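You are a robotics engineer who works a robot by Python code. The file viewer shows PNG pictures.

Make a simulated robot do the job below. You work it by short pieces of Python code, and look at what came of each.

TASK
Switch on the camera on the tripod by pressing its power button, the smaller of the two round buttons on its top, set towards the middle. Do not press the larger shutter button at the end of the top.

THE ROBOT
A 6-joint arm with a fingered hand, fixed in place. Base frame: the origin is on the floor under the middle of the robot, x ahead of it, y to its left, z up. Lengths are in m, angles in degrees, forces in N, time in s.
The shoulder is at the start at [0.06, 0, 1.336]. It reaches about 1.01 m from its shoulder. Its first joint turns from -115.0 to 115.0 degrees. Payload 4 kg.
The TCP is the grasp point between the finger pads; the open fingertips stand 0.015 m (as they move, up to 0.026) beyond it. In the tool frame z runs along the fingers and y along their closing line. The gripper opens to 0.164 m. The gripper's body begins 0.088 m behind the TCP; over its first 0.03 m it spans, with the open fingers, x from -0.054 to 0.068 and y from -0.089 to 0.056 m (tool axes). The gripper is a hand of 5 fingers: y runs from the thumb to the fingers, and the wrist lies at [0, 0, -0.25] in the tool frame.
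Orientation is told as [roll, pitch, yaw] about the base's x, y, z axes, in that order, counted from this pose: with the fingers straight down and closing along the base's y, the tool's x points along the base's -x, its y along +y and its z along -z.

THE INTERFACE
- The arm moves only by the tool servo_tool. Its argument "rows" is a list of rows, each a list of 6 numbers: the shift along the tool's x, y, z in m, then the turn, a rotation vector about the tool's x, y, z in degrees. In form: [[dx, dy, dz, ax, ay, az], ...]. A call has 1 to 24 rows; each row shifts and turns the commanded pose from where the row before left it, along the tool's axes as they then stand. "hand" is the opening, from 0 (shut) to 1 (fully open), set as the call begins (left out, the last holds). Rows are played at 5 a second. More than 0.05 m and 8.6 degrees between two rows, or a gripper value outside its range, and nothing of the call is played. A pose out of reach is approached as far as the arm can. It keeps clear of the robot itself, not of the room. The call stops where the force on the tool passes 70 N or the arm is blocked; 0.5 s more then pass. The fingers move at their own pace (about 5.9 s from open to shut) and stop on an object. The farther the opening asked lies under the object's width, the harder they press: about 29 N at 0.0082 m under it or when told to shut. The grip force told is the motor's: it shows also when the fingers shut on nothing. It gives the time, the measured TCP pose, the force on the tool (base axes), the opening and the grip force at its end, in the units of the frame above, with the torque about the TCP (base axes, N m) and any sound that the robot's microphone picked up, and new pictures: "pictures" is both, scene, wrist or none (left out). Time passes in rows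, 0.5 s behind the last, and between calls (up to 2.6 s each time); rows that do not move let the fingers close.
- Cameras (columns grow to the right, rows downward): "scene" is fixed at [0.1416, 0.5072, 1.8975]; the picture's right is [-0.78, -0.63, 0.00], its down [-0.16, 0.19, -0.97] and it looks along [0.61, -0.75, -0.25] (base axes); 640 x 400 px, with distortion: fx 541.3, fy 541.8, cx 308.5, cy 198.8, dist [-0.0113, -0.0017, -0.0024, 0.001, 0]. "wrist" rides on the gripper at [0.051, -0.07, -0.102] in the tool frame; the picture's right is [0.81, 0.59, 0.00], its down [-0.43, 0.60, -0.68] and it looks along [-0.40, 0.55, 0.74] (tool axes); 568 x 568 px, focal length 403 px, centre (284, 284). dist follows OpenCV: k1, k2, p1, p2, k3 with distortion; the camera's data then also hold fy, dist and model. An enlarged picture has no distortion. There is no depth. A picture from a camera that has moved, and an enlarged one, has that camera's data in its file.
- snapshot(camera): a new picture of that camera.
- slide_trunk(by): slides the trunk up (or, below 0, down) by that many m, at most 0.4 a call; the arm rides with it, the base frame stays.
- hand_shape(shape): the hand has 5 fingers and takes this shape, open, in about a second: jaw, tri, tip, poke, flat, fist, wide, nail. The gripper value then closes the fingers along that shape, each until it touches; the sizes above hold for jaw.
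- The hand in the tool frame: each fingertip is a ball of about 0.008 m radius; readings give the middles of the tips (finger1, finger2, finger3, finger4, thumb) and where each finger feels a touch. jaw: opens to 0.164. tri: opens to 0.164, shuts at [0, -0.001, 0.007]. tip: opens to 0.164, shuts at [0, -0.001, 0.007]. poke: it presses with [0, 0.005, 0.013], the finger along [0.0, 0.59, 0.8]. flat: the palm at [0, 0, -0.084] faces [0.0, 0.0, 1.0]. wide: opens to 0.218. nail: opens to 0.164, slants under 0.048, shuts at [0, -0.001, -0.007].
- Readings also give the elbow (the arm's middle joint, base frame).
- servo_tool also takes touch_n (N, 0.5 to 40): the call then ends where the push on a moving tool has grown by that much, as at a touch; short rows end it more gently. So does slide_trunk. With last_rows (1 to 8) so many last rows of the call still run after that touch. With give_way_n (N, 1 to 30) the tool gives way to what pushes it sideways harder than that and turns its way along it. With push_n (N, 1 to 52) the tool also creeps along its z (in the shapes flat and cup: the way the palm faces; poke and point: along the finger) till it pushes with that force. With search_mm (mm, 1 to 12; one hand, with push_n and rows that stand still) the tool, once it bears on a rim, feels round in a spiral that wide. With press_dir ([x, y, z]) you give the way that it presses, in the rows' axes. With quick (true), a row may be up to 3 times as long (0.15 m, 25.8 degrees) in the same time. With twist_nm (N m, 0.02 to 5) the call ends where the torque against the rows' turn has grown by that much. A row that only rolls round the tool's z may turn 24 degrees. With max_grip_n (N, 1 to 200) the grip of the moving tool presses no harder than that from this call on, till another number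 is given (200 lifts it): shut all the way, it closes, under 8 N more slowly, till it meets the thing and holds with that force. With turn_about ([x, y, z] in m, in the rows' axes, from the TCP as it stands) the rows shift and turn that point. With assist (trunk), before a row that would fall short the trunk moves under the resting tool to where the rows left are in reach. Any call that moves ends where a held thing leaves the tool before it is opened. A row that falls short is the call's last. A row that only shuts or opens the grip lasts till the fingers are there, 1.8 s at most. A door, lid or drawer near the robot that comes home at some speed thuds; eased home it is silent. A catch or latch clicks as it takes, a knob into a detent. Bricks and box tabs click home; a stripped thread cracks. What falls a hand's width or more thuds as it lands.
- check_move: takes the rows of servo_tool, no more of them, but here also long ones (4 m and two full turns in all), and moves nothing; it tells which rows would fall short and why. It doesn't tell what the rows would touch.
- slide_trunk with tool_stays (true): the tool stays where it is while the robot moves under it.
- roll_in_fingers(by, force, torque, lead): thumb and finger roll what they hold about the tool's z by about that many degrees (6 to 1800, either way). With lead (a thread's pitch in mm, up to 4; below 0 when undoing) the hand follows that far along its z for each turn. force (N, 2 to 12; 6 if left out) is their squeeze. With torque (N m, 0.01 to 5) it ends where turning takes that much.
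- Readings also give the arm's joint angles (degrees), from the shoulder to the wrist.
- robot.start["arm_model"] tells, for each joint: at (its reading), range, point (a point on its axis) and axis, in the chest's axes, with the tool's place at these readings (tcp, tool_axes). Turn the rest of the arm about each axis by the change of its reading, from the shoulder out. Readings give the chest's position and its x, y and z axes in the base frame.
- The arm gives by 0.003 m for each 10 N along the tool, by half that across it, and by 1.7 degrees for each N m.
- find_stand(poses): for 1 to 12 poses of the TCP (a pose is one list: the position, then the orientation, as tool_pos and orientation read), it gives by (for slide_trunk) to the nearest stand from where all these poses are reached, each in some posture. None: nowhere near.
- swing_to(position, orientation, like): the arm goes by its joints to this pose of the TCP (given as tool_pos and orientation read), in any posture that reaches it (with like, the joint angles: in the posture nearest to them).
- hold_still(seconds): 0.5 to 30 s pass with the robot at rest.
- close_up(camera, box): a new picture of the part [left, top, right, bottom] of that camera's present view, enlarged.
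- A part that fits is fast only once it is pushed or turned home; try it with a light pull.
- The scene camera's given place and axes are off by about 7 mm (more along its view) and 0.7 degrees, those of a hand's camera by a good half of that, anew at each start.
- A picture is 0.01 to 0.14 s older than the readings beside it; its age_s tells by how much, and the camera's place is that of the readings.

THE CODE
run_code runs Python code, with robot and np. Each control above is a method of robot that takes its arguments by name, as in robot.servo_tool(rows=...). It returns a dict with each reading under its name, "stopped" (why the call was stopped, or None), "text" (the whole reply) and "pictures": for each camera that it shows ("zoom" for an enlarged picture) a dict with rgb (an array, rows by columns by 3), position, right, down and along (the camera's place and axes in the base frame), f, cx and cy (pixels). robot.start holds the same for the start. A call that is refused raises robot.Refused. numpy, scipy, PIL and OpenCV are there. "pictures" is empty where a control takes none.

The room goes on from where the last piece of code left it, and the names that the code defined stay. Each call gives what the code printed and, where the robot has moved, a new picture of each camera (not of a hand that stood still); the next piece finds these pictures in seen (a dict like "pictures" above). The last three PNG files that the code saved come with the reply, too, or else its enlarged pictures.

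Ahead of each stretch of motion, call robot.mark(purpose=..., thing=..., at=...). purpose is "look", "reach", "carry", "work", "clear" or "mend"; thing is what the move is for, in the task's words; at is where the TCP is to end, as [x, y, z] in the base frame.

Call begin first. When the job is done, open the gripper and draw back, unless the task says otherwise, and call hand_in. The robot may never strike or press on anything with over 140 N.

Request:
begin()

```text
The code runs in /workdir/runs/start0.
clock: 0.0
tool_pos: [0.5363, -0.2723, 1.3792]
orientation: [0.0, 0.1, 0.1]
force: [0.4, 0.1, -0.2]
moment: [0.01, -0.03, -0.04]
width: 0.1641
grasp_force: 0.0
shape: jaw
fingertips: [[0.085, -0.0286, 0.0064], [0.0535, 0.0736, 0.0076], [-0.053, 0.073, 0.0071], [-0.0853, -0.0274, 0.0072], [-0.0003, -0.09, 0.0068]]
joint angles: [29.8, 17.4, 0.0, 82.5, 0.0, 80.0, -119.8]
elbow: [0.1852, -0.0724, 1.6605]
trunk travel left (down, up): [-0.864, 0.126]
chest position: [0.0007, 0.0003, 1.3366]
chest axes: [[1.0, 0.0, -0.0012], [0.0, 1.0, 0.0001], [0.0012, -0.0001, 1.0]]
at 0 s; pictures: scene, wrist
```

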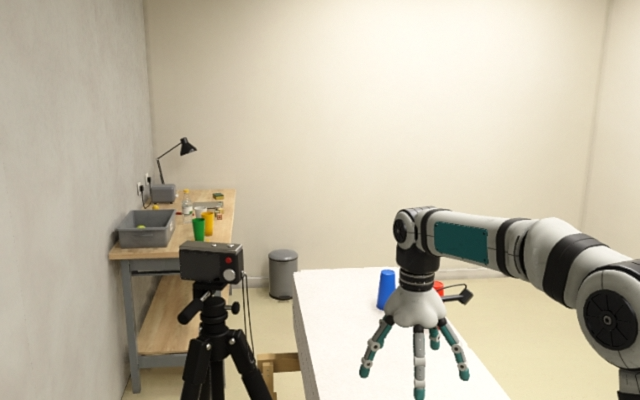

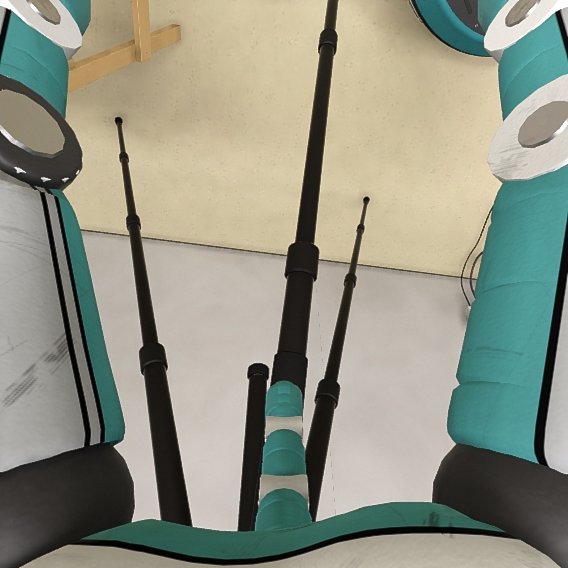

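```python
from PIL import Image
import cv2
print({k:v for k,v in robot.start.items() if k not in('pictures',)})
for k,p in robot.start['pictures'].items():
    print(k,{a:b for a,b in p.items() if a!='rgb'})
r=robot.close_up(camera='scene',box=[165,225,265,305])
z1=r['pictures']['zoom'];print({a:b for a,b in z1.items() if a!='rgb'},z1['rgb'].shape)
Image.fromarray(z1['rgb']).save('z1.png')
r=robot.close_up(camera='scene',box=[130,200,330,400])
z2=r['pictures']['zoom']
Image.fromarray(z2['rgb']).save('z2.png')
```

```text
{'stopped': None, 'text': 'clock: 0.0\ntool_pos: [0.5363, -0.2723, 1.3792]\norientation: [0.0, 0.1, 0.1]\nforce: [0.4, 0.1, -0.2]\nmoment: [0.01, -0.03, -0.04]\nwidth: 0.1641\ngrasp_force: 0.0\nshape: jaw\nfingertips: [[0.085, -0.0286, 0.0064], [0.0535, 0.0736, 0.0076], [-0.053, 0.073, 0.0071], [-0.0853, -0.0274, 0.0072], [-0.0003, -0.09, 0.0068]]\njoint angles: [29.8, 17.4, 0.0, 82.5, 0.0, 80.0, -119.8]\nelbow: [0.1852, -0.0724, 1.6605]\ntrunk travel left (down, up): [-0.864, 0.126]\nchest position: [0.0007, 0.0003, 1.3366]\nchest axes: [[1.0, 0.0, -0.0012], [0.0, 1.0, 0.0001], [0.0012, -0.0001, 1.0]]', 'clock': 0.0, 'tool_pos': [0.5363, -0.2723, 1.3792], 'orientation': [0.0, 0.1, 0.1], 'force': [0.4, 0.1, -0.2], 'moment': [0.01, -0.03, -0.04], 'width': 0.1641, 'grasp_force': 0.0, 'shape': 'jaw', 'fingertips': [[0.085, -0.0286, 0.0064], [0.0535, 0.0736, 0.0076], [-0.053, 0.073, 0.0071], [-0.0853, -0.0274, 0.0072], [-0.0003, -0.09, 0.0068]], 'joint angles': [29.8, 17.4, 0.0, 82.5, 0.0, 80.0, -119.8], 'elbow': [0.1852, -0.0724, 1.6605], 'trunk travel left (down, up)': [-0.864, 0.126], 'chest position': [0.0007, 0.0003, 1.3366], 'chest axes': [[1.0, 0.0, -0.0012], [0.0, 1.0, 0.0001], [0.0012, -0.0001, 1.0]], 'arm_model': {'at': [29.84, 17.41, 0.0, 82.53,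 0.0, 80.05, -119.85], 'range': [[-112.0, 112.0], [-18.0, 155.0], [0.0, 0.0], [2.0, 147.0], [-164.0, 164.0], [-81.0, 81.0], [-172.0, 172.0]], 'point': [[0.0585, 0.0001, -0.0996], [0.0584, 0.0001, 0.0004], [0.0857, -0.0157, 0.1014], [0.1818, -0.0709, 0.3255], [0.2981, -0.1377, 0.3417], [0.533, -0.2724, 0.2945], [0.5331, -0.2724, 0.2245]], 'axis': [[0.0012, -0.0001, -1.0], [0.4977, 0.8674, 0.0006], [0.0, 0.0, 0.0], [0.4977, 0.8674, 0.0006], [0.8546, -0.4902, -0.1716], [0.4977, 0.8674, 0.0006], [0.0014, -0.0001, -1.0]], 'slides': [False, False, False, False, False, False, False], 'tcp': [0.5333, -0.2724, 0.0445], 'tool_axes': [[-1.0, 0.0, -0.0014], [0.0, 1.0, -0.0001], [0.0014, -0.0001, -1.0]]}}
scene {'position': array([0.1416, 0.5072, 1.8975]), 'right': array([-0.7762, -0.6305,  0.    ]), 'down': array([-0.1578,  0.1943, -0.9682]), 'along': array([ 0.6104, -0.7515, -0.2503]), 'f': 541.3, 'cx': 308.5, 'cy': 198.8, 'fy': 541.8, 'dist': array([-0.0113, -0.0017, -0.0024,  0.001 ,  0.    ]), 'model': 'radial', 'age_s': 0.045}
wrist {'position': array([ 0.4868, -0.342 ,  1.4818]), 'right': array([-0.8085,  0.5884,  0.0013]), 'down': array([0.4344, 0.5954, 0.676 ]), 'along': array([ 0.3969,  0.5471, -0.737 ]), 'f': 403.3, 'cx': 284.0, 'cy': 284.0, 'age_s': 0.036}
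{'position': array([0.1416, 0.5072, 1.8975]), 'right': array([-0.7762, -0.6305,  0.    ]), 'down': array([-0.1578,  0.1943, -0.9682]), 'along': array([ 0.6104, -0.7515, -0.2503]), 'f': 2673.7, 'cx': 782.9, 'cy': -129.5, 'age_s': 0.045} (397, 640, 3)
at 0 s; pictures: z1.png, z2.png
```

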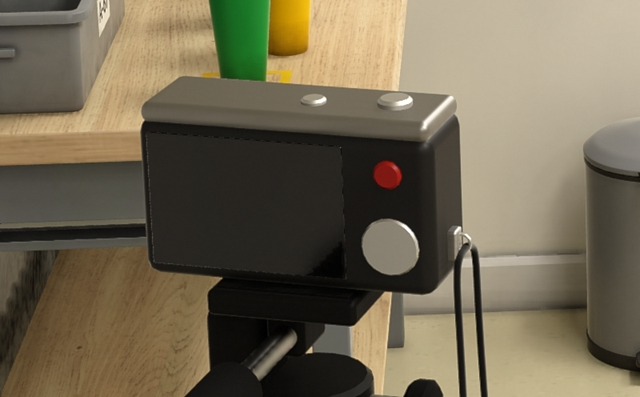

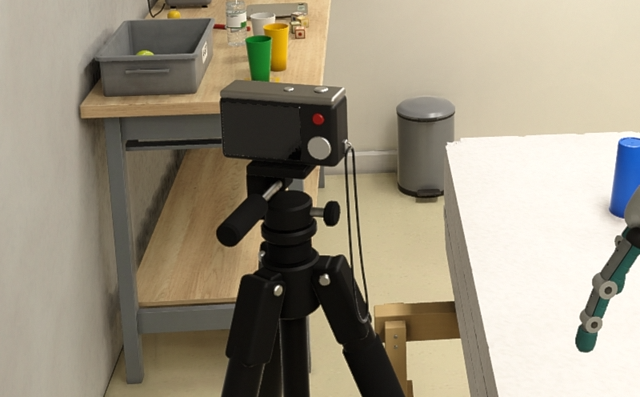

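```python
S=robot.start['pictures']['scene'];W=robot.start['pictures']['wrist']
def ray(p,u,v):
    if 'dist' in p:
        K=np.array([[p['f'],0,p['cx']],[0,p['fy'],p['cy']],[0,0,1]])
        x,y=cv2.undistortPoints(np.array([[[u,v]]],float),K,np.array(p['dist']))[0,0]
    else:
        x,y=(u-p['cx'])/p['f'],(v-p['cy'])/p['f']
    d=x*np.array(p['right'])+y*np.array(p['down'])+np.array(p['along'])
    return np.array(p['position']),d/np.linalg.norm(d)
def proj(p,X):
    d=np.array(X)-p['position']
    return np.array([p['cx']+p['f']*(d@p['right'])/(d@p['along']),p['cy']+p['f']*(d@p['down'])/(d@p['along'])])
def atz(r,z):
    o,d=r;return o+d*(z-o[2])/d[2]
def tri(rs):
    A=sum(np.eye(3)-np.outer(d,d) for o,d in rs);b=sum((np.eye(3)-np.outer(d,d))@o for o,d in rs)
    X=np.linalg.solve(A,b)
    return X,[np.linalg.norm(np.cross(X-o,d)) for o,d in rs]
def xy(r1,r2):
    t=np.linalg.solve(np.c_[r1[1][:2],-r2[1][:2]],(r2[0]-r1[0])[:2])
    return r1[0]+t[0]*r1[1],r2[0]+t[1]*r2[1]
for w in [(258,370),(249,520)]:
    for s in [(294,380),(289,200)]:
        print(xy(ray(z2,*s),ray(W,*w)))
print('feet',atz(ray(W,118,120),0),atz(ray(W,366,200),0))
r=robot.close_up(camera='scene',box=[195,230,255,270])
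z3=r['pictures']['zoom'];print({a:b for a,b in z3.items() if a!='rgb'},z3['rgb'].shape)
Image.fromarray(z3['rgb']).save('z3.png')
r=robot.close_up(camera='scene',box=[330,250,510,400])
z4=r['pictures']['zoom']
Image.fromarray(z4['rgb']).save('z4.png')
```

```text
(array([ 0.76524438, -0.0149889 ,  1.35462691]), array([ 0.76524438, -0.0149889 ,  1.17699511]))
(array([ 0.76330854, -0.01726238,  1.52089719]), array([ 0.76330854, -0.01726238,  1.17911421]))
(array([ 0.76574803, -0.01541063,  1.35418848]), array([ 0.76574803, -0.01541063,  1.34971117]))
(array([ 0.76380715, -0.017683  ,  1.52059516]), array([ 0.76380715, -0.017683  ,  1.35063023]))
feet [ 1.29622888 -0.25009177  0.        ] [0.72664155 0.5744414  0.        ]
{'position': array([0.1416, 0.5072, 1.8975]), 'right': array([-0.7762, -0.6305,  0.    ]), 'down': array([-0.1578,  0.1943, -0.9682]), 'along': array([ 0.6104, -0.7515, -0.2503]), 'f': 5358.5, 'cx': 1148.1, 'cy': -309.4, 'age_s': 0.045} (397, 640, 3)
at 0 s; pictures: z3.png, z4.png
```

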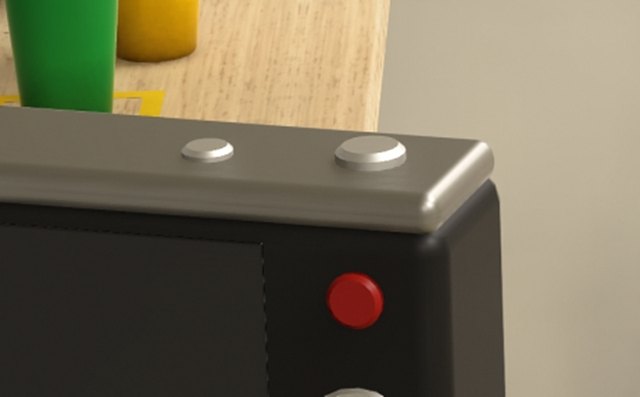

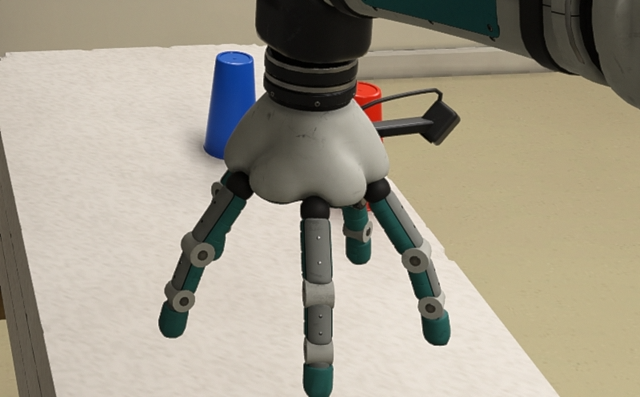

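```python
o,d=ray(z1,300,100)
t=(np.array([.7645,-.0165])-o[:2])@d[:2]/(d[:2]@d[:2]);C=o+t*d;print(C,t)
zt=C[2]
for n,uv in dict(bl=(146,104),br=(424,124),fr=(455,96),fl=(180,77)).items(): print(n,atz(ray(z1,*uv),zt))
P=atz(ray(z3,207.5,146),zt+.002);Sh=atz(ray(z3,370.5,146),zt+.003);print(P,Sh,np.linalg.norm(P-Sh))
print('diam',52/5358*t,71/5358*t)
from scipy.spatial.transform import Rotation as Rot
R0=np.diag([-1.,1,-1])
def RofO(o): return Rot.from_euler('xyz',o,degrees=True).as_matrix()@R0
def OofR(R): return Rot.from_matrix(R@R0.T).as_euler('xyz',degrees=True)
st=robot.start
Rs=RofO(st['orientation'])
for f in st['fingertips']:
    X=np.array(st['tool_pos'])+Rs@np.array(f);print(X,proj(z4,X))
```

```text
[ 0.76396716 -0.01713247  1.61596882] 0.8611185868794144
bl [0.7986647  0.01591256 1.61596882]
br [ 0.71736536 -0.02644081  1.61596882]
fr [ 0.72872061 -0.05066587  1.61596882]
fl [ 0.81125875 -0.00750667  1.61596882]
[ 0.75787487 -0.01752443  1.61796882] [ 0.73589638 -0.03170936  1.61896882] 0.026177595057865315
diam 0.008357253922681888 0.011410865932892577
[ 0.45133901 -0.30104833  1.37294836] [438.6230139  328.14381206]
[ 0.48265844 -0.19879351  1.37169339] [320.80108378 385.03700555]
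[ 0.58916004 -0.19920763  1.37200751] [175.0201729  322.67694921]
[ 0.621635   -0.2995511   1.37185113] [213.75045556 246.66634315]
[ 0.53674521 -0.36229936  1.37239949] [360.75509051 249.38161242]
at 0 s; pictures: none, as the robot has not moved
```

```python
robot.mark(purpose='reach',thing='power button of the camera',at=[0.758,-0.018,1.63])
r=robot.hand_shape(shape='poke');print(r['text'])
cur=r
am=st['arm_model']
def fk(q):
    R=np.eye(3);t=np.zeros(3);pts=[]
    for i in range(7):
        a=np.array(am['axis'][i]);p=np.array(am['point'][i])
        pts.append(R@p+t)
        Ri=Rot.from_rotvec(a*np.radians(q[i]-am['at'][i])).as_matrix()
        t=R@(p-Ri@p)+t;R=R@Ri
    return R@np.array(am['tcp'])+t,R@np.array(am['tool_axes']).T,pts
from scipy.optimize import least_squares
idx=[0,1,3,4,5,6]
def ik(p,R,cz,q0):
    def full(x):
        q=np.zeros(7);q[idx]=x;return q
    def res(x):
        a,b,_=fk(full(x));return np.r_[a+[0.002,0,cz]-p,0.2*Rot.from_matrix(b@R.T).as_rotvec()]
    rg=np.array(am['range'])[idx]
    s=least_squares(res,np.clip(np.array(q0)[idx],rg[:,0]+.01,rg[:,1]-.01),bounds=(rg[:,0],rg[:,1]),xtol=1e-12,ftol=1e-12,gtol=1e-12)
    return full(s.x),np.linalg.norm(s.fun)
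tipT=np.array([0,.005,.013]);fdir=np.array([0,.59,.8]);fdir/=np.linalg.norm(fdir)
np.set_printoptions(precision=4,suppress=True)
for cz in [1.336,1.40,1.45]:
  for yaw in [0,20,35,50,65,80]:
    R=RofO([-36.4,0,yaw])
    out=[]
    for h in [0,.07]:
        q,e=ik(P+[0,0,h]-R@tipT,R,cz,st['joint angles']);out.append((q.round(0),round(e,4)))
    print(cz,yaw,(R@fdir).round(2),*out)
```

```text
clock: 1.6
tool_pos: [0.5363, -0.2723, 1.3794]
orientation: [0.0, 0.1, 0.1]
force: [0.6, 0.1, 0.2]
moment: [-0.01, -0.05, 0.01]
width: 0.0
grasp_force: 0.1
shape: poke
fingertips: [[0.0238, -0.0077, -0.0298], [0.0149, 0.0203, -0.0306], [-0.0144, 0.0197, -0.0302], [-0.0238, -0.0088, -0.0309], [-0.0004, 0.0032, 0.0052]]
joint angles: [29.8, 17.4, 0.0, 82.5, 0.0, 80.1, -119.8]
elbow: [0.1852, -0.0724, 1.6605]
trunk travel left (down, up): [-0.864, 0.126]
chest position: [0.0007, 0.0003, 1.3366]
chest axes: [[1.0, 0.0, -0.0012], [0.0, 1.0, 0.0001], [0.0012, -0.0001, 1.0]]
1.336 0 [ 0.  0. -1.] (array([-11.,  27.,   0.,  48., -40.,  81., -90.]), np.float64(0.1032)) (array([-11.,  26.,   0.,  42., -42.,  81., -95.]), np.float64(0.1243))
1.336 20 [-0.  0. -1.] (array([ -11.,   28.,    0.,   45.,  -38.,   81., -108.]), np.float64(0.0658)) (array([ -11.,   27.,    0.,   39.,  -39.,   81., -112.]), np.float64(0.0878))
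1.336 35 [-0.  0. -1.] (array([ -10.,   28.,    0.,   43.,  -33.,   81., -121.]), np.float64(0.0405)) (array([ -10.,   28.,    0.,   36.,  -34.,   81., -125.]), np.float64(0.0637))
1.336 50 [-0.  0. -1.] (array([  -8.,   29.,    0.,   40.,  -26.,   81., -137.]), np.float64(0.0194)) (array([  -8.,   28.,    0.,   33.,  -27.,   81., -140.]), np.float64(0.0441))
1.336 65 [-0.  0. -1.] (array([  -5.,   29.,    0.,   37.,  -17.,   81., -153.]), np.float64(0.0042)) (array([  -5.,   28.,    0.,   31.,  -17.,   81., -155.]), np.float64(0.0301))
1.336 80 [-0.  0. -1.] (array([  -1.,   27.,    0.,   39.,   -7.,   78., -170.]), np.float64(0.0)) (array([  -1.,   29.,    0.,   29.,   -7.,   81., -171.]), np.float64(0.0226))
1.4 0 [ 0.  0. -1.] (array([-11.,  29.,   0.,  52., -39.,  81., -87.]), np.float64(0.0848)) (array([-11.,  27.,   0.,  48., -40.,  81., -91.]), np.float64(0.105))
1.4 20 [-0.  0. -1.] (array([ -11.,   29.,    0.,   50.,  -37.,   81., -104.]), np.float64(0.0467)) (array([ -11.,   28.,    0.,   45.,  -38.,   81., -108.]), np.float64(0.0676))
1.4 35 [-0.  0. -1.] (array([ -10.,   30.,    0.,   47.,  -33.,   81., -118.]), np.float64(0.0206)) (array([ -10.,   28.,    0.,   42.,  -33.,   81., -122.]), np.float64(0.0424))
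1.4 50 [-0.  0. -1.] (array([  -8.,   29.,    0.,   45.,  -27.,   80., -133.]), np.float64(0.0)) (array([  -8.,   28.,    0.,   39.,  -26.,   81., -137.]), np.float64(0.0215))
1.4 65 [-0.  0. -1.] (array([  -5.,   23.,    0.,   55.,  -18.,   71., -149.]), np.float64(0.0)) (array([  -5.,   29.,    0.,   36.,  -17.,   81., -153.]), np.float64(0.0063))
1.4 80 [-0.  0. -1.] (array([  -1.,   20.,    0.,   59.,   -7.,   65., -168.]), np.float64(0.0)) (array([  -1.,   28.,    0.,   37.,   -7.,   80., -170.]), np.float64(0.0))
1.45 0 [ 0.  0. -1.] (array([-11.,  31.,   0.,  55., -38.,  81., -84.]), np.float64(0.071)) (array([-11.,  28.,   0.,  51., -39.,  81., -88.]), np.float64(0.0905))
1.45 20 [-0.  0. -1.] (array([ -11.,   31.,    0.,   52.,  -37.,   81., -101.]), np.float64(0.0326)) (array([ -11.,   29.,    0.,   48.,  -37.,   81., -105.]), np.float64(0.0526))
1.45 35 [-0.  0. -1.] (array([ -10.,   32.,    0.,   50.,  -33.,   81., -115.]), np.float64(0.0058)) (array([ -10.,   29.,    0.,   46.,  -33.,   81., -119.]), np.float64(0.0267))
1.45 50 [-0.  0. -1.] (array([  -8.,   26.,    0.,   58.,  -28.,   72., -129.]), np.float64(0.0)) (array([  -8.,   30.,    0.,   43.,  -26.,   81., -135.]), np.float64(0.0048))
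1.45 65 [-0.  0. -1.] (array([  -5.,   21.,    0.,   65.,  -19.,   63., -146.]), np.float64(0.0)) (array([  -5.,   25.,    0.,   49.,  -18.,   74., -150.]), np.float64(0.0))
1.45 80 [-0.  0. -1.] (array([  -1.,   18.,    0.,   69.,   -8.,   57., -167.]), np.float64(0.0)) (array([  -1.,   22.,    0.,   54.,   -7.,   69., -169.]), np.float64(0.0))
at 2 s; pictures: scene, wrist
```

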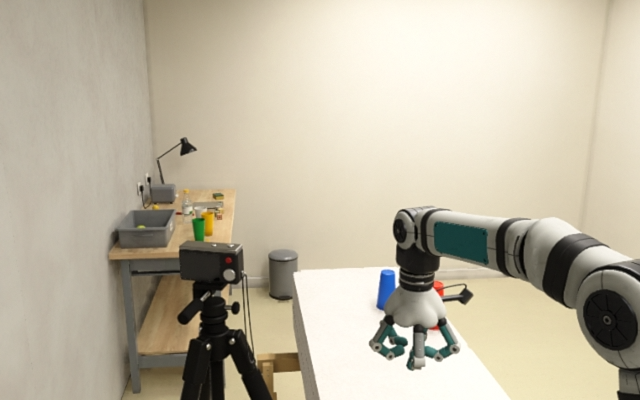

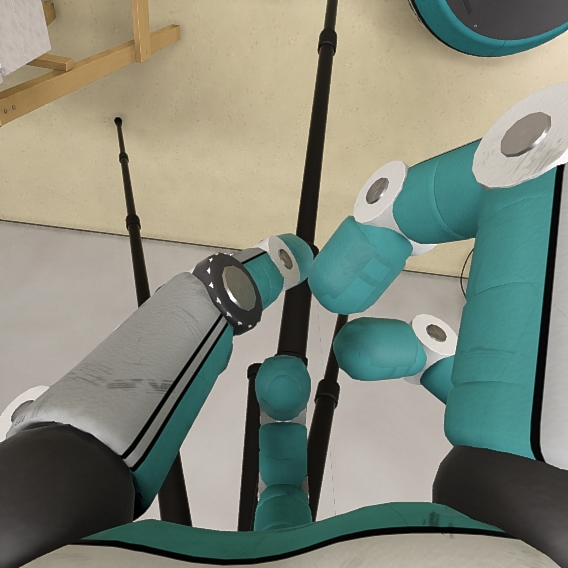

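```python
r=robot.close_up(camera='scene',box=[355,300,475,380])
z5=r['pictures']['zoom']
Rs=RofO(cur['orientation'])
im=z5['rgb'].copy()
for f in cur['fingertips']:
    X=np.array(cur['tool_pos'])+Rs@np.array(f);u=proj(z5,X);print(X,u,proj(seen['wrist'],X))
    cv2.circle(im,tuple(int(round(a)) for a in u),3,(255,0,0),-1)
Image.fromarray(im).save('z5.png')
for cz in [1.455]:
 for tilt in [20,24,28,32]:
  for yaw in [65,72,80]:
    R=RofO([-tilt,0,yaw])
    out=[]
    for h in [0,.04]:
        q,e=ik(P+[0,0,h]-R@tipT,R,cz,st['joint angles']);out.append((q.round(0),float(round(e,4))))
    print(cz,tilt,yaw,(R@fdir).round(2),*out)
```

```text
[ 0.5126 -0.28    1.4092] [384.8739 241.6002] [348.1067 279.1555]
[ 0.5214 -0.252   1.41  ] [324.2607 263.7711] [370.4386 353.096 ]
[ 0.5507 -0.2526  1.4096] [250.5941 236.7413] [286.7197 385.0561]
[ 0.5602 -0.2811  1.4103] [267.0784 195.1316] [201.705 352.577]
[ 0.5367 -0.2691  1.3742] [303.9673 319.7159] [290.9715 261.2729]
1.455 20 65 [-0.26  0.12 -0.96] (array([  -2.,   32.,    0.,   46.,   -9.,   81., -154.]), 0.012) (array([  -2.,   30.,    0.,   45.,   -9.,   81., -154.]), 0.0251)
1.455 20 72 [-0.27  0.09 -0.96] (array([  -1.,   32.,    0.,   46.,   -6.,   81., -162.]), 0.0092) (array([  -1.,   30.,    0.,   44.,   -6.,   81., -162.]), 0.0224)
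1.455 20 80 [-0.28  0.05 -0.96] (array([   0.,   32.,    0.,   46.,   -3.,   81., -170.]), 0.0072) (array([   0.,   30.,    0.,   44.,   -3.,   81., -171.]), 0.0204)
1.455 24 65 [-0.19  0.09 -0.98] (array([  -2.,   32.,    0.,   46.,  -11.,   81., -153.]), 0.0002) (array([  -2.,   30.,    0.,   44.,  -11.,   81., -154.]), 0.0133)
1.455 24 72 [-0.2   0.07 -0.98] (array([  -1.,   31.,    0.,   48.,   -8.,   79., -161.]), 0.0) (array([  -1.,   30.,    0.,   44.,   -8.,   81., -161.]), 0.01)
1.455 24 80 [-0.21  0.04 -0.98] (array([  -0.,   30.,    0.,   49.,   -4.,   78., -170.]), 0.0) (array([  -0.,   30.,    0.,   43.,   -4.,   81., -170.]), 0.0077)
1.455 28 65 [-0.13  0.06 -0.99] (array([  -3.,   28.,    0.,   53.,  -13.,   74., -151.]), 0.0) (array([  -3.,   30.,    0.,   43.,  -13.,   81., -153.]), 0.0016)
1.455 28 72 [-0.14  0.05 -0.99] (array([  -2.,   26.,    0.,   55.,  -10.,   72., -159.]), 0.0) (array([  -2.,   29.,    0.,   45.,   -9.,   80., -161.]), 0.0)
1.455 28 80 [-0.14  0.03 -0.99] (array([  -0.,   25.,    0.,   57.,   -5.,   70., -169.]), 0.0) (array([  -0.,   28.,    0.,   47.,   -5.,   78., -170.]), 0.0)
1.455 32 65 [-0.07  0.03 -1.  ] (array([  -4.,   24.,    0.,   60.,  -16.,   68., -149.]), 0.0) (array([  -4.,   26.,    0.,   51.,  -15.,   75., -151.]), 0.0)
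1.455 32 72 [-0.07  0.02 -1.  ] (array([  -2.,   23.,    0.,   62.,  -12.,   66., -158.]), 0.0) (array([  -2.,   25.,    0.,   53.,  -11.,   72., -159.]), 0.0)
1.455 32 80 [-0.08  0.01 -1.  ] (array([  -1.,   22.,    0.,   64.,   -6.,   64., -168.]), 0.0) (array([  -1.,   24.,    0.,   55.,   -6.,   70., -169.]), 0.0)
at 2 s; pictures: z5.png
```

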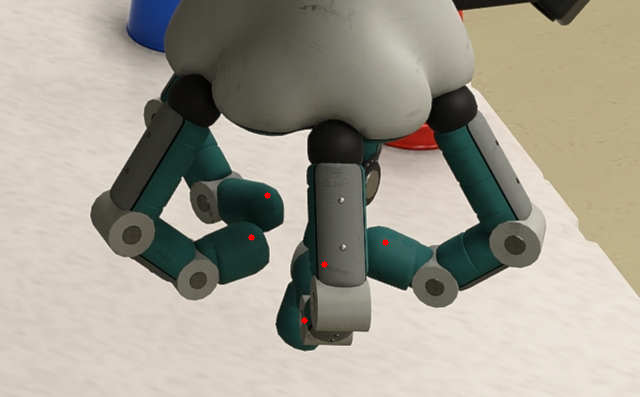

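```python
Rg=RofO([-33,0,60])
def rows_from(poses,p0,Ra):
    rows=[];p=np.array(p0);R=Ra
    for pn,Rn in poses:
        rows.append([float(a) for a in np.r_[R.T@(pn-p),Rot.from_matrix(R.T@Rn).as_rotvec(degrees=True)]]);p,R=pn,Rn
    return rows
cz=1.3366+0.12
tip1=P+[-0.02,-0.02,0.05]
p1=tip1-Rg@tipT
q1,e=ik(p1,Rg,cz,cur['joint angles']);print(p1,q1,e)
p0=np.array(cur['tool_pos'])+[0,0,.12]
def plan(p0,Ra,n=14):
    out=[]
    for i in range(1,n+1):
        u=i/n;s=0.5*u+0.5*(3*u*u-2*u**3)
        c=np.array([p0[0]*.6+p1[0]*.4,p0[1]*.6+p1[1]*.4,p1[2]+.01])
        p=(1-s)**2*p0+2*s*(1-s)*c+s*s*p1
        # lean (swing) comes a little earlier than the turn (twist)
        za,zb=Ra[:,2],Rg[:,2];ax=np.cross(za,zb);ang=np.arcsin(np.linalg.norm(ax));ax/=np.linalg.norm(ax)
        tw=Rot.from_matrix((Rot.from_rotvec(ax*ang).as_matrix()@Ra).T@Rg).as_rotvec()
        sl=1-(1-s)**1.8
        out.append((p,Rot.from_rotvec(ax*ang*sl).as_matrix()@Ra@Rot.from_rotvec(tw*s).as_matrix()))
    return out
poses=plan(p0,Rs)
hand=[np.array(f) for f in cur['fingertips']]
for a in [(.951,-.309),(.588,.809),(-.588,.809),(-.951,-.309)]:
    hand+= [np.array([a[0]*.043,a[1]*.043,-.021]),np.array([a[0]*.07,a[1]*.07,-.039])]
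hand.append(np.array([.051,-.07,-.102]))
ua=np.array([.887,.462,0]);va=np.array([-.462,.887,0])
def dcam(X):
    d=X-C;l=np.array([abs(d@ua)-.052,abs(d@va)-.02,d[2]]);return np.linalg.norm(np.maximum(l,0))
q=cur['joint angles']
for (p,R),row in zip(poses,rows_from(poses,p0,Rs)):
    q,e=ik(p,R,cz,q)
    print(p,q.round(0),round(e,4),round(min(dcam(p+R@h) for h in hand)-.011,3),round(np.linalg.norm(row[:3]),3),round(np.linalg.norm(row[3:]),1))
```

```text
[ 0.7354 -0.0361  1.6816] [  -3.2814   22.5904    0.       55.2951  -18.0656   74.4507 -146.1752] 8.711603837137053e-16
[ 0.5432 -0.2641  1.5156] [  29.   16.    0.   82.   -0.   79. -121.] 0.0 0.196 0.019 3.6
[ 0.5525 -0.2531  1.5355] [  27.   14.    0.   82.   -0.   78. -123.] 0.0 0.183 0.025 4.6
[ 0.5639 -0.2396  1.5577] [  25.   12.    0.   82.   -1.   77. -125.] 0.0 0.168 0.028 5.4
[ 0.5772 -0.2238  1.5806] [  23.   11.    0.   81.   -2.   76. -127.] 0.0 0.152 0.031 5.9
[ 0.5921 -0.206   1.6028] [  20.    9.    0.   80.   -3.   74. -129.] 0.0 0.135 0.032 6.2
[ 0.6085 -0.1866  1.6232] [  17.    9.    0.   78.   -5.   73. -131.] 0.0 0.121 0.033 6.3
[ 0.6259 -0.166   1.641 ] [  14.    9.    0.   77.   -7.   72. -133.] 0.0 0.108 0.032 6.2
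[ 0.6439 -0.1446  1.6556] [  10.   10.    0.   74.   -9.   71. -135.] 0.0 0.095 0.032 6.0
[ 0.6621 -0.1231  1.6668] [   7.   11.    0.   72.  -11.   71. -137.] 0.0 0.083 0.03 5.7
[ 0.6799 -0.1019  1.6746] [   4.   13.    0.   68.  -13.   71. -139.] 0.0 0.071 0.029 5.2
[ 0.6968 -0.0819  1.6793] [   2.   15.    0.   65.  -15.   72. -141.] 0.0 0.057 0.027 4.7
[ 0.7121 -0.0637  1.6816] [  -0.   18.    0.   62.  -17.   72. -143.] 0.0 0.05 0.024 4.1
[ 0.7252 -0.0482  1.6821] [  -2.   20.    0.   58.  -17.   73. -145.] 0.0 0.049 0.02 3.4
[ 0.7354 -0.0361  1.6816] [  -3.   23.    0.   55.  -18.   74. -146.] 0.0 0.049 0.016 2.6
at 2 s; pictures: none, as the robot has not moved
```

```python
robot.mark(purpose='reach',thing='power button of the camera',at=[float(a) for a in p1])
r=robot.slide_trunk(by=0.12);print(r['text'])
cur=r
Ra=RofO(cur['orientation']);p0=np.array(cur['tool_pos'])
rows=rows_from(plan(p0,Ra),p0,Ra)
c=robot.check_move(rows=rows);print(c)
```

```text
clock: 3.6
tool_pos: [0.5375, -0.2714, 1.4981]
orientation: [0.0, 0.2, 0.1]
force: [-0.6, 0.2, -0.3]
moment: [0.02, 0.04, -0.01]
width: 0.0
grasp_force: 0.0
shape: poke
fingertips: [[0.0257, -0.0083, -0.031], [0.0161, 0.0217, -0.0311], [-0.0163, 0.0226, -0.0311], [-0.0253, -0.0079, -0.0322], [-0.0003, 0.0, 0.0072]]
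joint angles: [29.8, 17.5, 0.0, 82.5, 0.0, 80.1, -119.8]
elbow: [0.1837, -0.0711, 1.7818]
trunk travel left (down, up): [-0.984, 0.006]
chest position: [0.0028, 0.0, 1.4557]
chest axes: [[1.0, 0.0, -0.0013], [0.0, 1.0, 0.0001], [0.0013, -0.0001, 1.0]]
{'stopped': None, 'text': 'every row is in reach\nfingertips at the last pose, as now bent (base frame): [[0.711, -0.054, 1.714], [0.694, -0.034, 1.698], [0.71, -0.006, 1.698], [0.736, -0.011, 1.715], [0.736, -0.04, 1.678]]', 'every row is in reach': '', 'fingertips at the last pose, as now bent (base frame)': [[0.711, -0.054, 1.714], [0.694, -0.034, 1.698], [0.71, -0.006, 1.698], [0.736, -0.011, 1.715], [0.736, -0.04, 1.678]], 'pictures': {}}
at 4 s; pictures: scene, wrist
```

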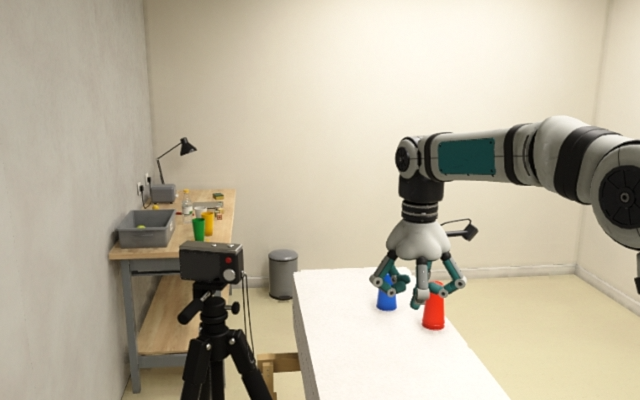

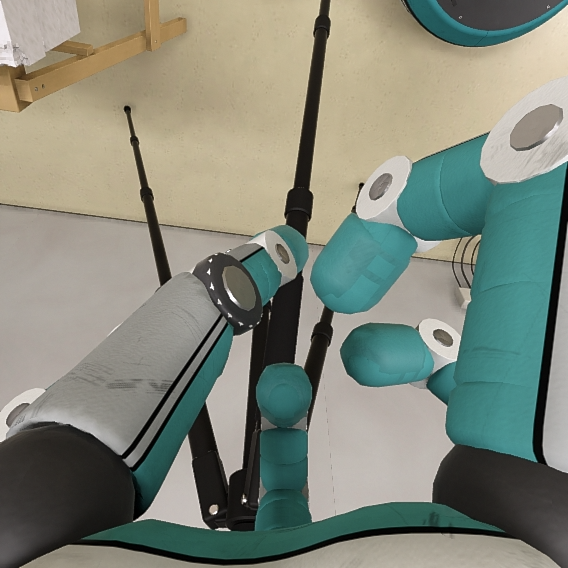

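```python
Wc=seen['wrist']
def wcam(p,R):
    M=R@Ra.T
    return dict(position=p+M@(Wc['position']-p0),right=M@Wc['right'],down=M@Wc['down'],along=M@Wc['along'],f=Wc['f'],cx=Wc['cx'],cy=Wc['cy'])
for off in [(-.02,-.02,.05),(-.01,-.01,.05),(0,0,.05),(-.01,-.015,.04),(0,0,.03),(0,0,.02),(0,0,.01),(0,0,0)]:
    pp=P+off-Rg@tipT;w=wcam(pp,Rg);print(off,proj(w,P),proj(w,Sh))
```

```text
(-0.02, -0.02, 0.05) [274.3648 248.3827] [324.9255 247.7576]
(-0.01, -0.01, 0.05) [300.415  241.8407] [353.7099 240.8664]
(0, 0, 0.05) [327.8893 234.941 ] [384.1501 233.5788]
(-0.01, -0.015, 0.04) [289.4049 254.0403] [344.2689 253.6701]
(0, 0, 0.03) [317.5928 241.1895] [379.5359 240.0375]
(0, 0, 0.02) [311.5845 244.8356] [376.8197 243.8394]
(0, 0, 0.01) [304.8676 248.9118] [373.7623 248.119 ]
(0, 0, 0) [297.3089 253.4988] [370.295  252.9723]
at 4 s; pictures: none, as the robot has not moved
```

```python
p1=P+[-0.006,0.001,0.045]-Rg@tipT
w=wcam(p1,Rg);print(proj(w,P),proj(w,Sh))
poses=plan(p0,Ra)
print([round(float(min(dcam(p+R@h) for h in hand))-.011,3) for p,R in poses])
rows=rows_from(poses,p0,Ra)
c=robot.check_move(rows=rows);print(c['text'])
if c['text'].startswith('every row'):
    robot.mark(purpose='reach',thing='power button of the camera',at=[float(a) for a in p1])
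    cur=robot.servo_tool(rows=rows);print(cur['text'])
    zw=robot.close_up(camera='wrist',box=[240,160,400,320])['pictures']['zoom'];Image.fromarray(zw['rgb']).save('zw.png')
    zs=robot.close_up(camera='scene',box=[160,190,288,270])['pictures']['zoom'];Image.fromarray(zs['rgb']).save('zs.png')
```

```text
[315.6392 227.8814] [372.5288 226.1116]
[0.194, 0.18, 0.164, 0.146, 0.127, 0.111, 0.096, 0.082, 0.069, 0.055, 0.045, 0.044, 0.044, 0.044]
every row is in reach
fingertips at the last pose, as now bent (base frame): [[0.726, -0.033, 1.709], [0.708, -0.013, 1.693], [0.724, 0.015, 1.693], [0.75, 0.01, 1.71], [0.75, -0.018, 1.673]]
clock: 7.8
tool_pos: [0.7467, -0.0176, 1.6783]
orientation: [-33.2, -0.1, 59.8]
force: [-0.7, -0.1, 0.0]
moment: [0.0, -0.02, 0.01]
width: 0.0
grasp_force: 0.0
shape: poke
fingertips: [[0.0257, -0.0083, -0.031], [0.0161, 0.0217, -0.0311], [-0.0163, 0.0226, -0.0311], [-0.0253, -0.0079, -0.0322], [-0.0003, 0.0, 0.0072]]
joint angles: [-5.1, 24.6, 0.0, 52.6, -19.0, 75.4, -144.4]
elbow: [0.2412, 0.018, 1.7618]
joints allow a turn about the tool's z of: [310.0, -20.0]
trunk travel left (down, up): [-0.984, 0.006]
chest position: [0.0022, 0.0012, 1.4549]
chest axes: [[1.0, 0.0, -0.0016], [0.0, 1.0, -0.0009], [0.0016, 0.0009, 1.0]]
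at 8 s; pictures: scene, wrist, zw.png, zs.png
```

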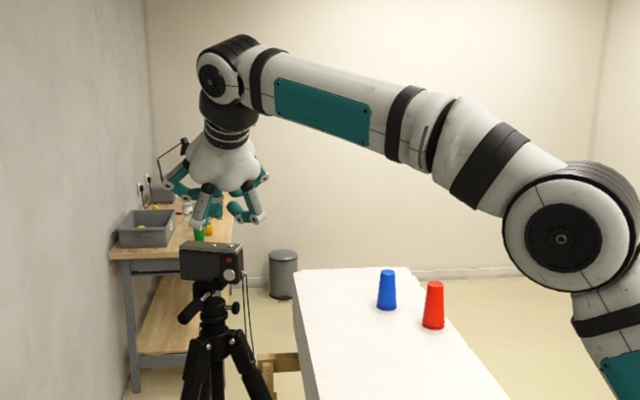

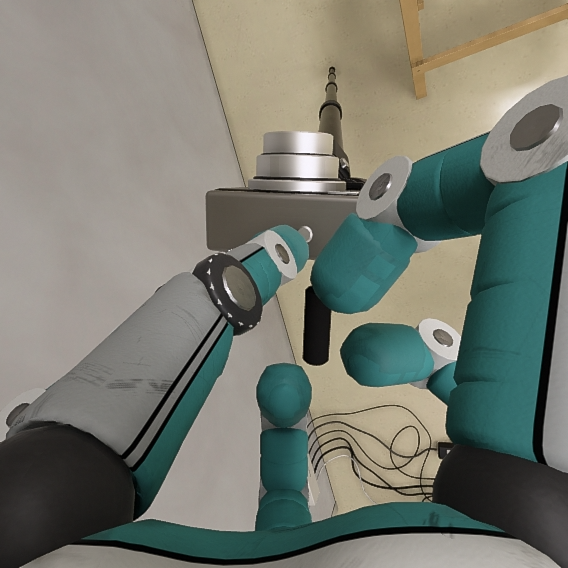

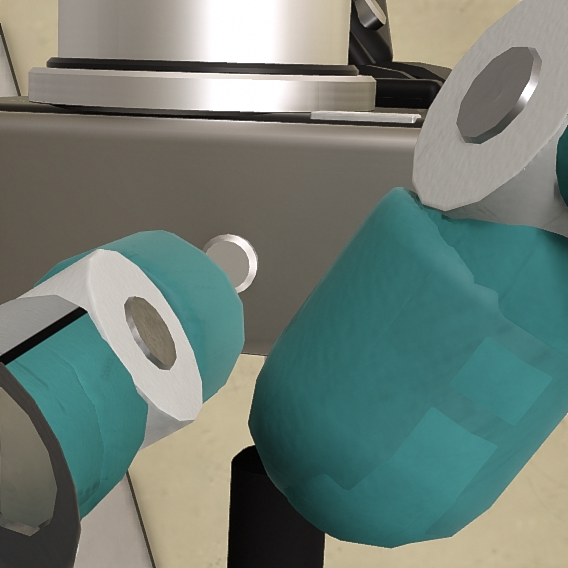

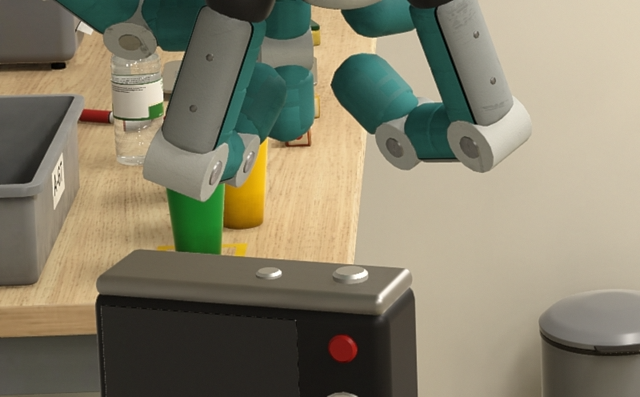

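```python
Rc=RofO(cur['orientation']);pc=np.array(cur['tool_pos'])
tips=[pc+Rc@np.array(f) for f in cur['fingertips']]
zw2=robot.close_up(camera='wrist',box=[250,200,346,296])['pictures']['zoom']
zs2=robot.close_up(camera='scene',box=[180,198,272,255])['pictures']['zoom']
def over(p,name,sc=2):
    im=cv2.resize(p['rgb'],None,fx=sc,fy=sc,interpolation=cv2.INTER_CUBIC)
    for X in tips:
        u=proj(p,X);rad=.008*p['f']/((X-p['position'])@p['along']);print(name,u*sc,rad*sc)
        cv2.circle(im,tuple(int(round(a*sc)) for a in u),int(rad*sc),(255,0,0),1)
        cv2.circle(im,tuple(int(round(a*sc)) for a in u),2,(255,0,0),-1)
    Image.fromarray(im).save(name)
over(zw2,'a.png');over(zs2,'b.png')
print(tri([ray(zw,229,263),ray(zs,268.5,271)]),tips[4])
```

```text
a.png [1241.0648 1006.9324] 398.70777598458284
a.png [1498.866  1915.1724] 329.33768983558264
a.png [ 436.0682 2356.4951] 295.3678572807047
a.png [-601.6143 1959.6449] 331.1206322333846
a.png [423.8873 670.7663] 275.18011571004536
b.png [ 756.976  -124.7761] 74.14606209258598
b.png [727.22    86.2683] 76.21355098263469
b.png [420.82   120.9349] 77.35800951261739
b.png [283.6468 -90.9442] 75.88535843556957
b.png [505.542  190.6547] 72.98886385042017
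(array([ 0.7576, -0.0163,  1.6186]), [np.float64(0.0007750763393119565), np.float64(0.0007750763393118791)]) [ 0.7503 -0.0193  1.6723]
at 8 s; pictures: a.png, b.png
```

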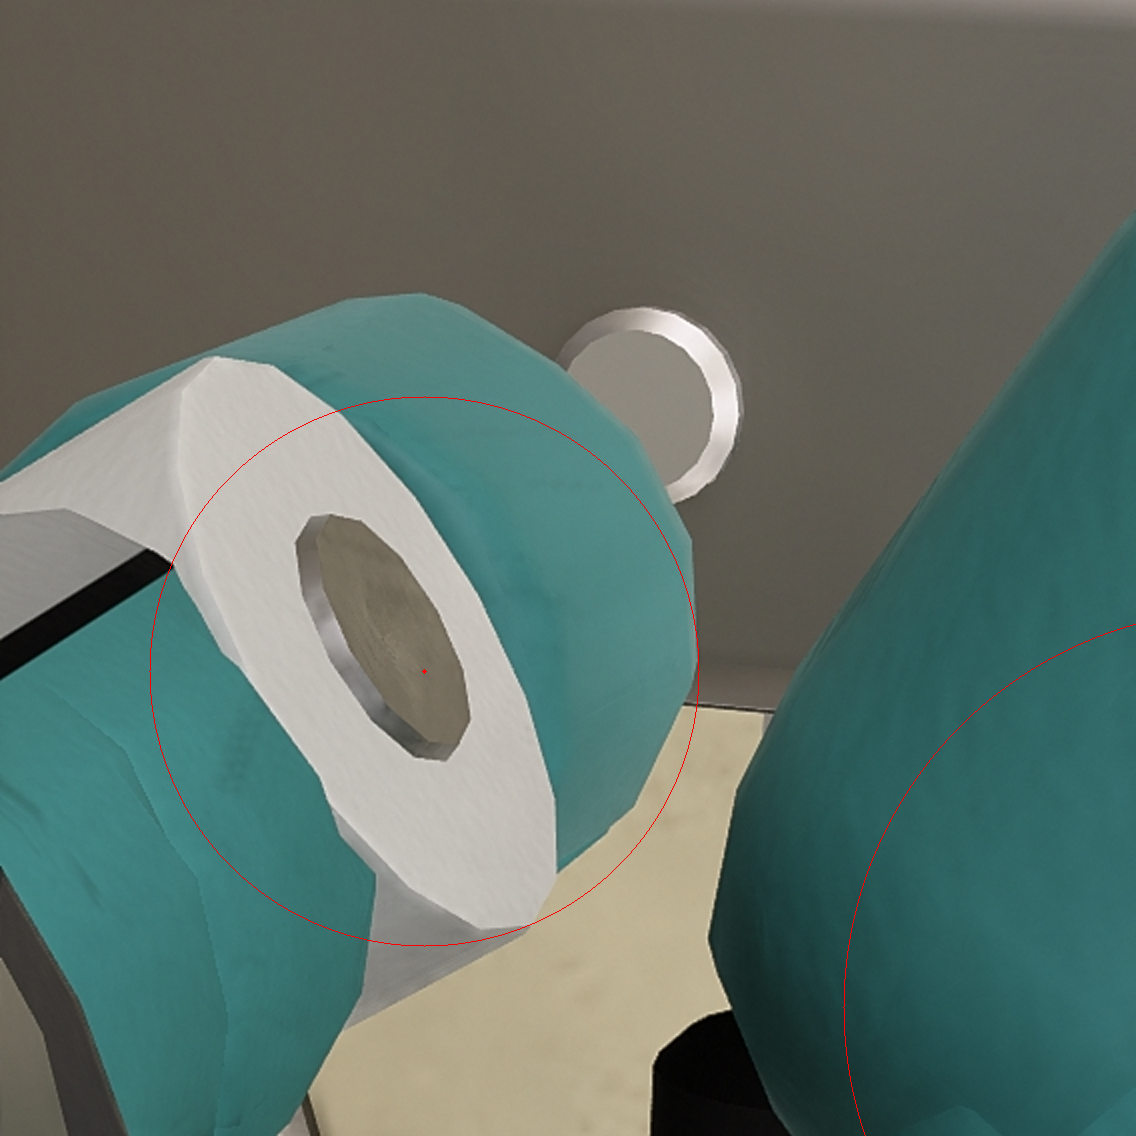

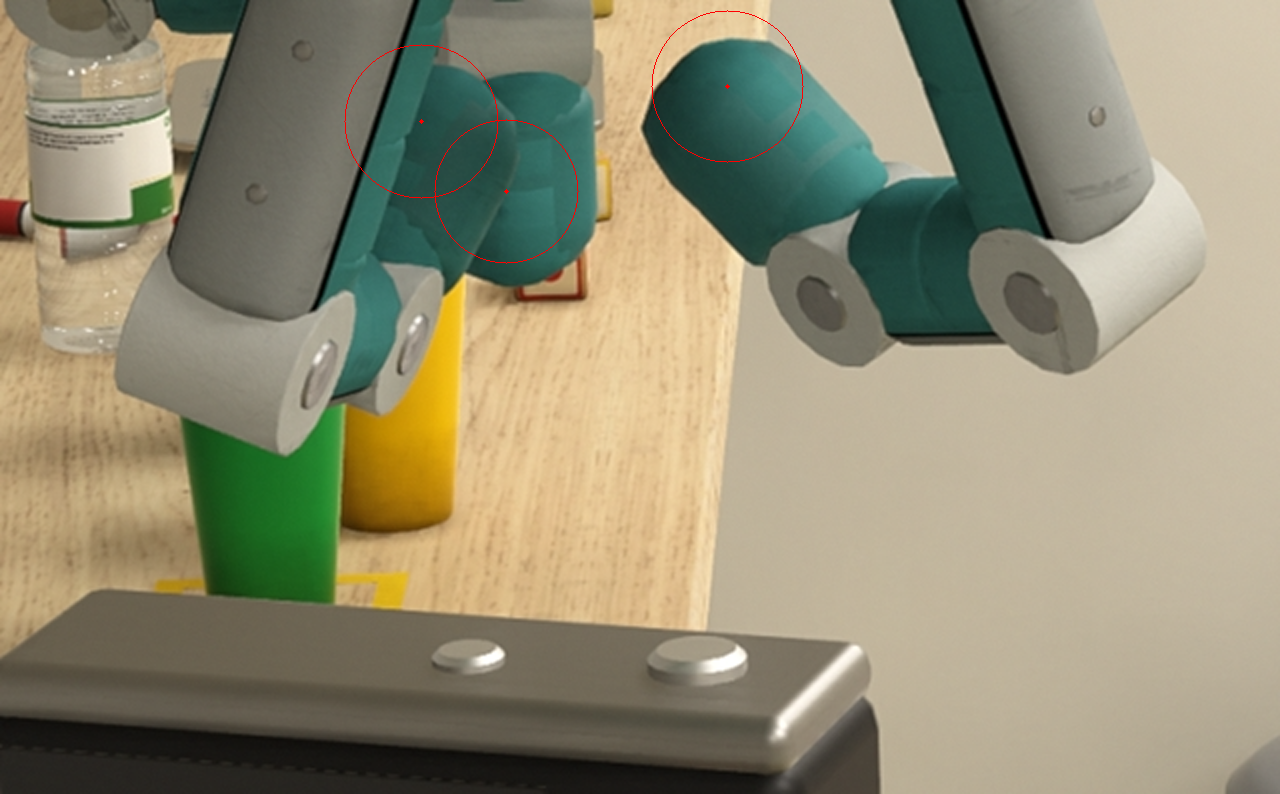

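```python
def corr(p,dx,dy):
    q=dict(p);q['position']=p['position']-dx*p['right']-dy*p['down'];return q
for wx,wy in [(-.0003,-.002),(-.0016,-.0021)]:
    B,e=tri([ray(corr(zw2,wx,wy),636/2,409/2),ray(corr(zs2,.0018,.0023),468/2,649/2)]);print(B,e,B-tips[4])
    w=corr(zw2,wx,wy);print(' wrist only',atz(ray(w,636/2,409/2),B[2]),'diam',100/w['f']*((B-w['position'])@w['along']), 36.5/zs2['f']*((B-zs2['position'])@zs2['along']))
zw3=robot.close_up(camera='wrist',box=[230,205,450,425])['pictures']['zoom']
over(corr(zw3,-.0016,-.0021),'a.png')
```

```text
[ 0.7567 -0.0144  1.6215] [np.float64(9.491420436633613e-05), np.float64(9.491420436668606e-05)] [ 0.0064  0.0049 -0.0507]
 wrist only [ 0.7566 -0.0145  1.6215] diam 0.007878876768516316 0.008126799759803188
[ 0.7559 -0.0146  1.6215] [np.float64(0.0007136358233177875), np.float64(0.0007136358233179029)] [ 0.0057  0.0048 -0.0508]
 wrist only [ 0.7554 -0.0151  1.6215] diam 0.007873683040294874 0.008123610590695312
a.png [609.9531 367.9705] 173.97550492583895
a.png [728.4983 772.226 ] 143.70593355663664
a.png [267.713  968.6876] 128.8832361321771
a.png [-188.1983  791.4272] 144.48391854837018
a.png [264.1598 235.4354] 120.07434040777636
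at 8 s; pictures: a.png
```

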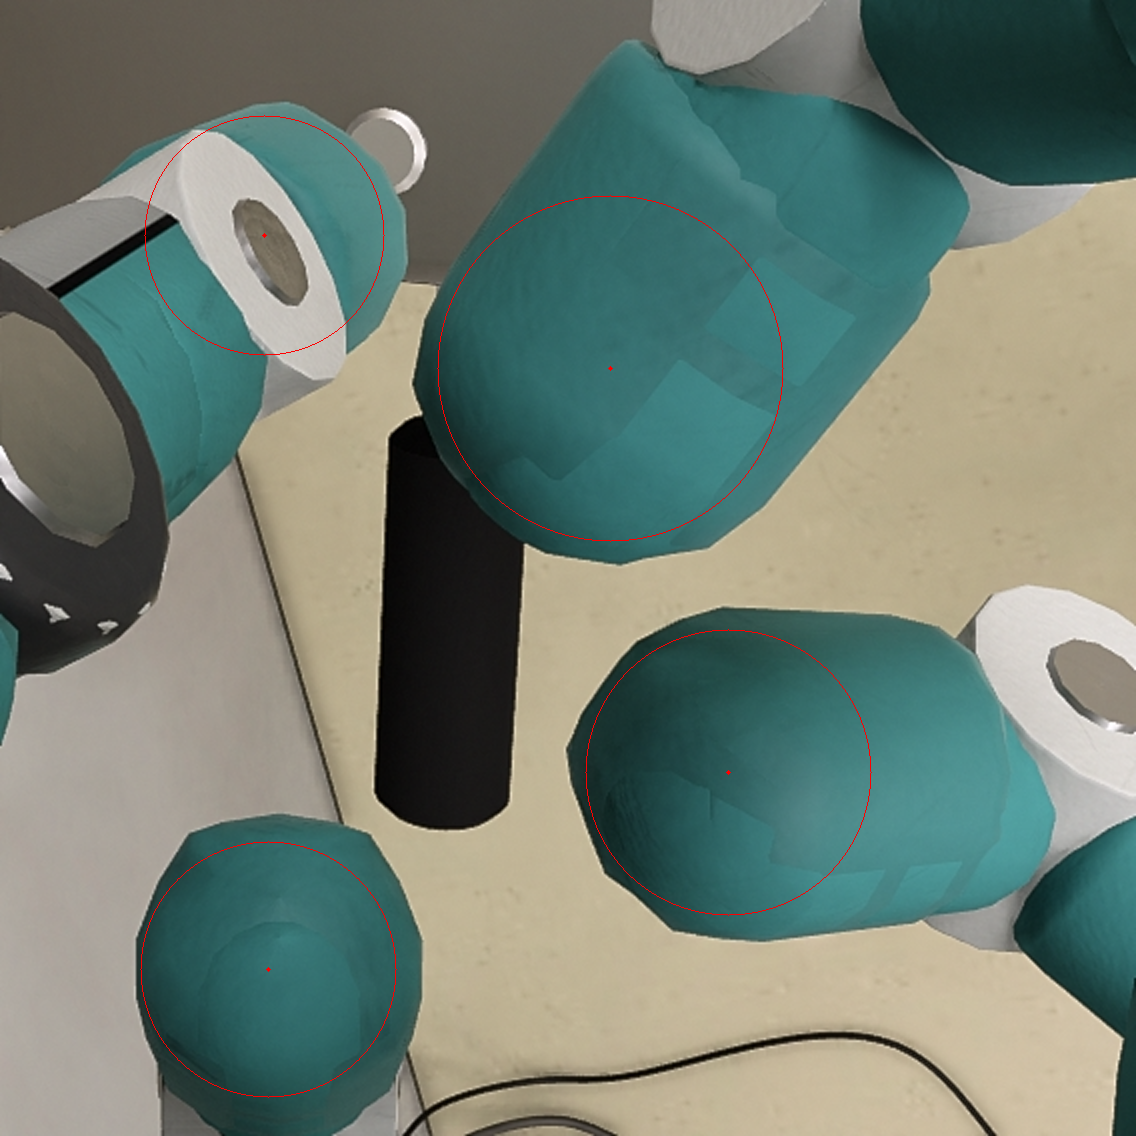

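```python
B=np.array([.7565,-.0145,1.6215])
dl=B+[0,0,.008+.007]-tips[4];print(dl)
p2=pc+dl
poses=[(pc+dl*np.array([a,a,b]),Rc) for a,b in [(.4,.25),(.8,.6),(1,.87),(1,1)]]
robot.mark(purpose='reach',thing='power button of the camera',at=[float(a) for a in p2])
cur=robot.servo_tool(rows=rows_from(poses,pc,Rc));print(cur['text'])
zw4=robot.close_up(camera='wrist',box=[200,120,400,320])['pictures']['zoom'];Image.fromarray(zw4['rgb']).save('zw.png')
zs4=robot.close_up(camera='scene',box=[172,222,268,282])['pictures']['zoom'];Image.fromarray(cv2.resize(zs4['rgb'],None,fx=2,fy=2,interpolation=cv2.INTER_CUBIC)).save('zs.png')
```

```text
[ 0.0062  0.0048 -0.0358]
clock: 9.0
tool_pos: [0.7518, -0.0118, 1.6431]
orientation: [-33.2, 0.0, 59.8]
force: [0.0, 0.5, -0.3]
moment: [-0.01, -0.01, 0.0]
width: 0.0
grasp_force: 0.1
shape: poke
fingertips: [[0.0257, -0.0083, -0.031], [0.0161, 0.0217, -0.0311], [-0.0163, 0.0226, -0.0311], [-0.0253, -0.0079, -0.0322], [-0.0003, 0.0, 0.0072]]
joint angles: [-5.6, 23.8, 0.0, 58.9, -19.8, 70.3, -142.0]
elbow: [0.2366, 0.0168, 1.7634]
joints allow a turn about the tool's z of: [310.0, -30.0]
trunk travel left (down, up): [-0.984, 0.006]
chest position: [0.0023, 0.0013, 1.4549]
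chest axes: [[1.0, 0.0, -0.0017], [0.0, 1.0, -0.001], [0.0017, 0.001, 1.0]]
at 9 s; pictures: scene, wrist, zw.png, zs.png
```

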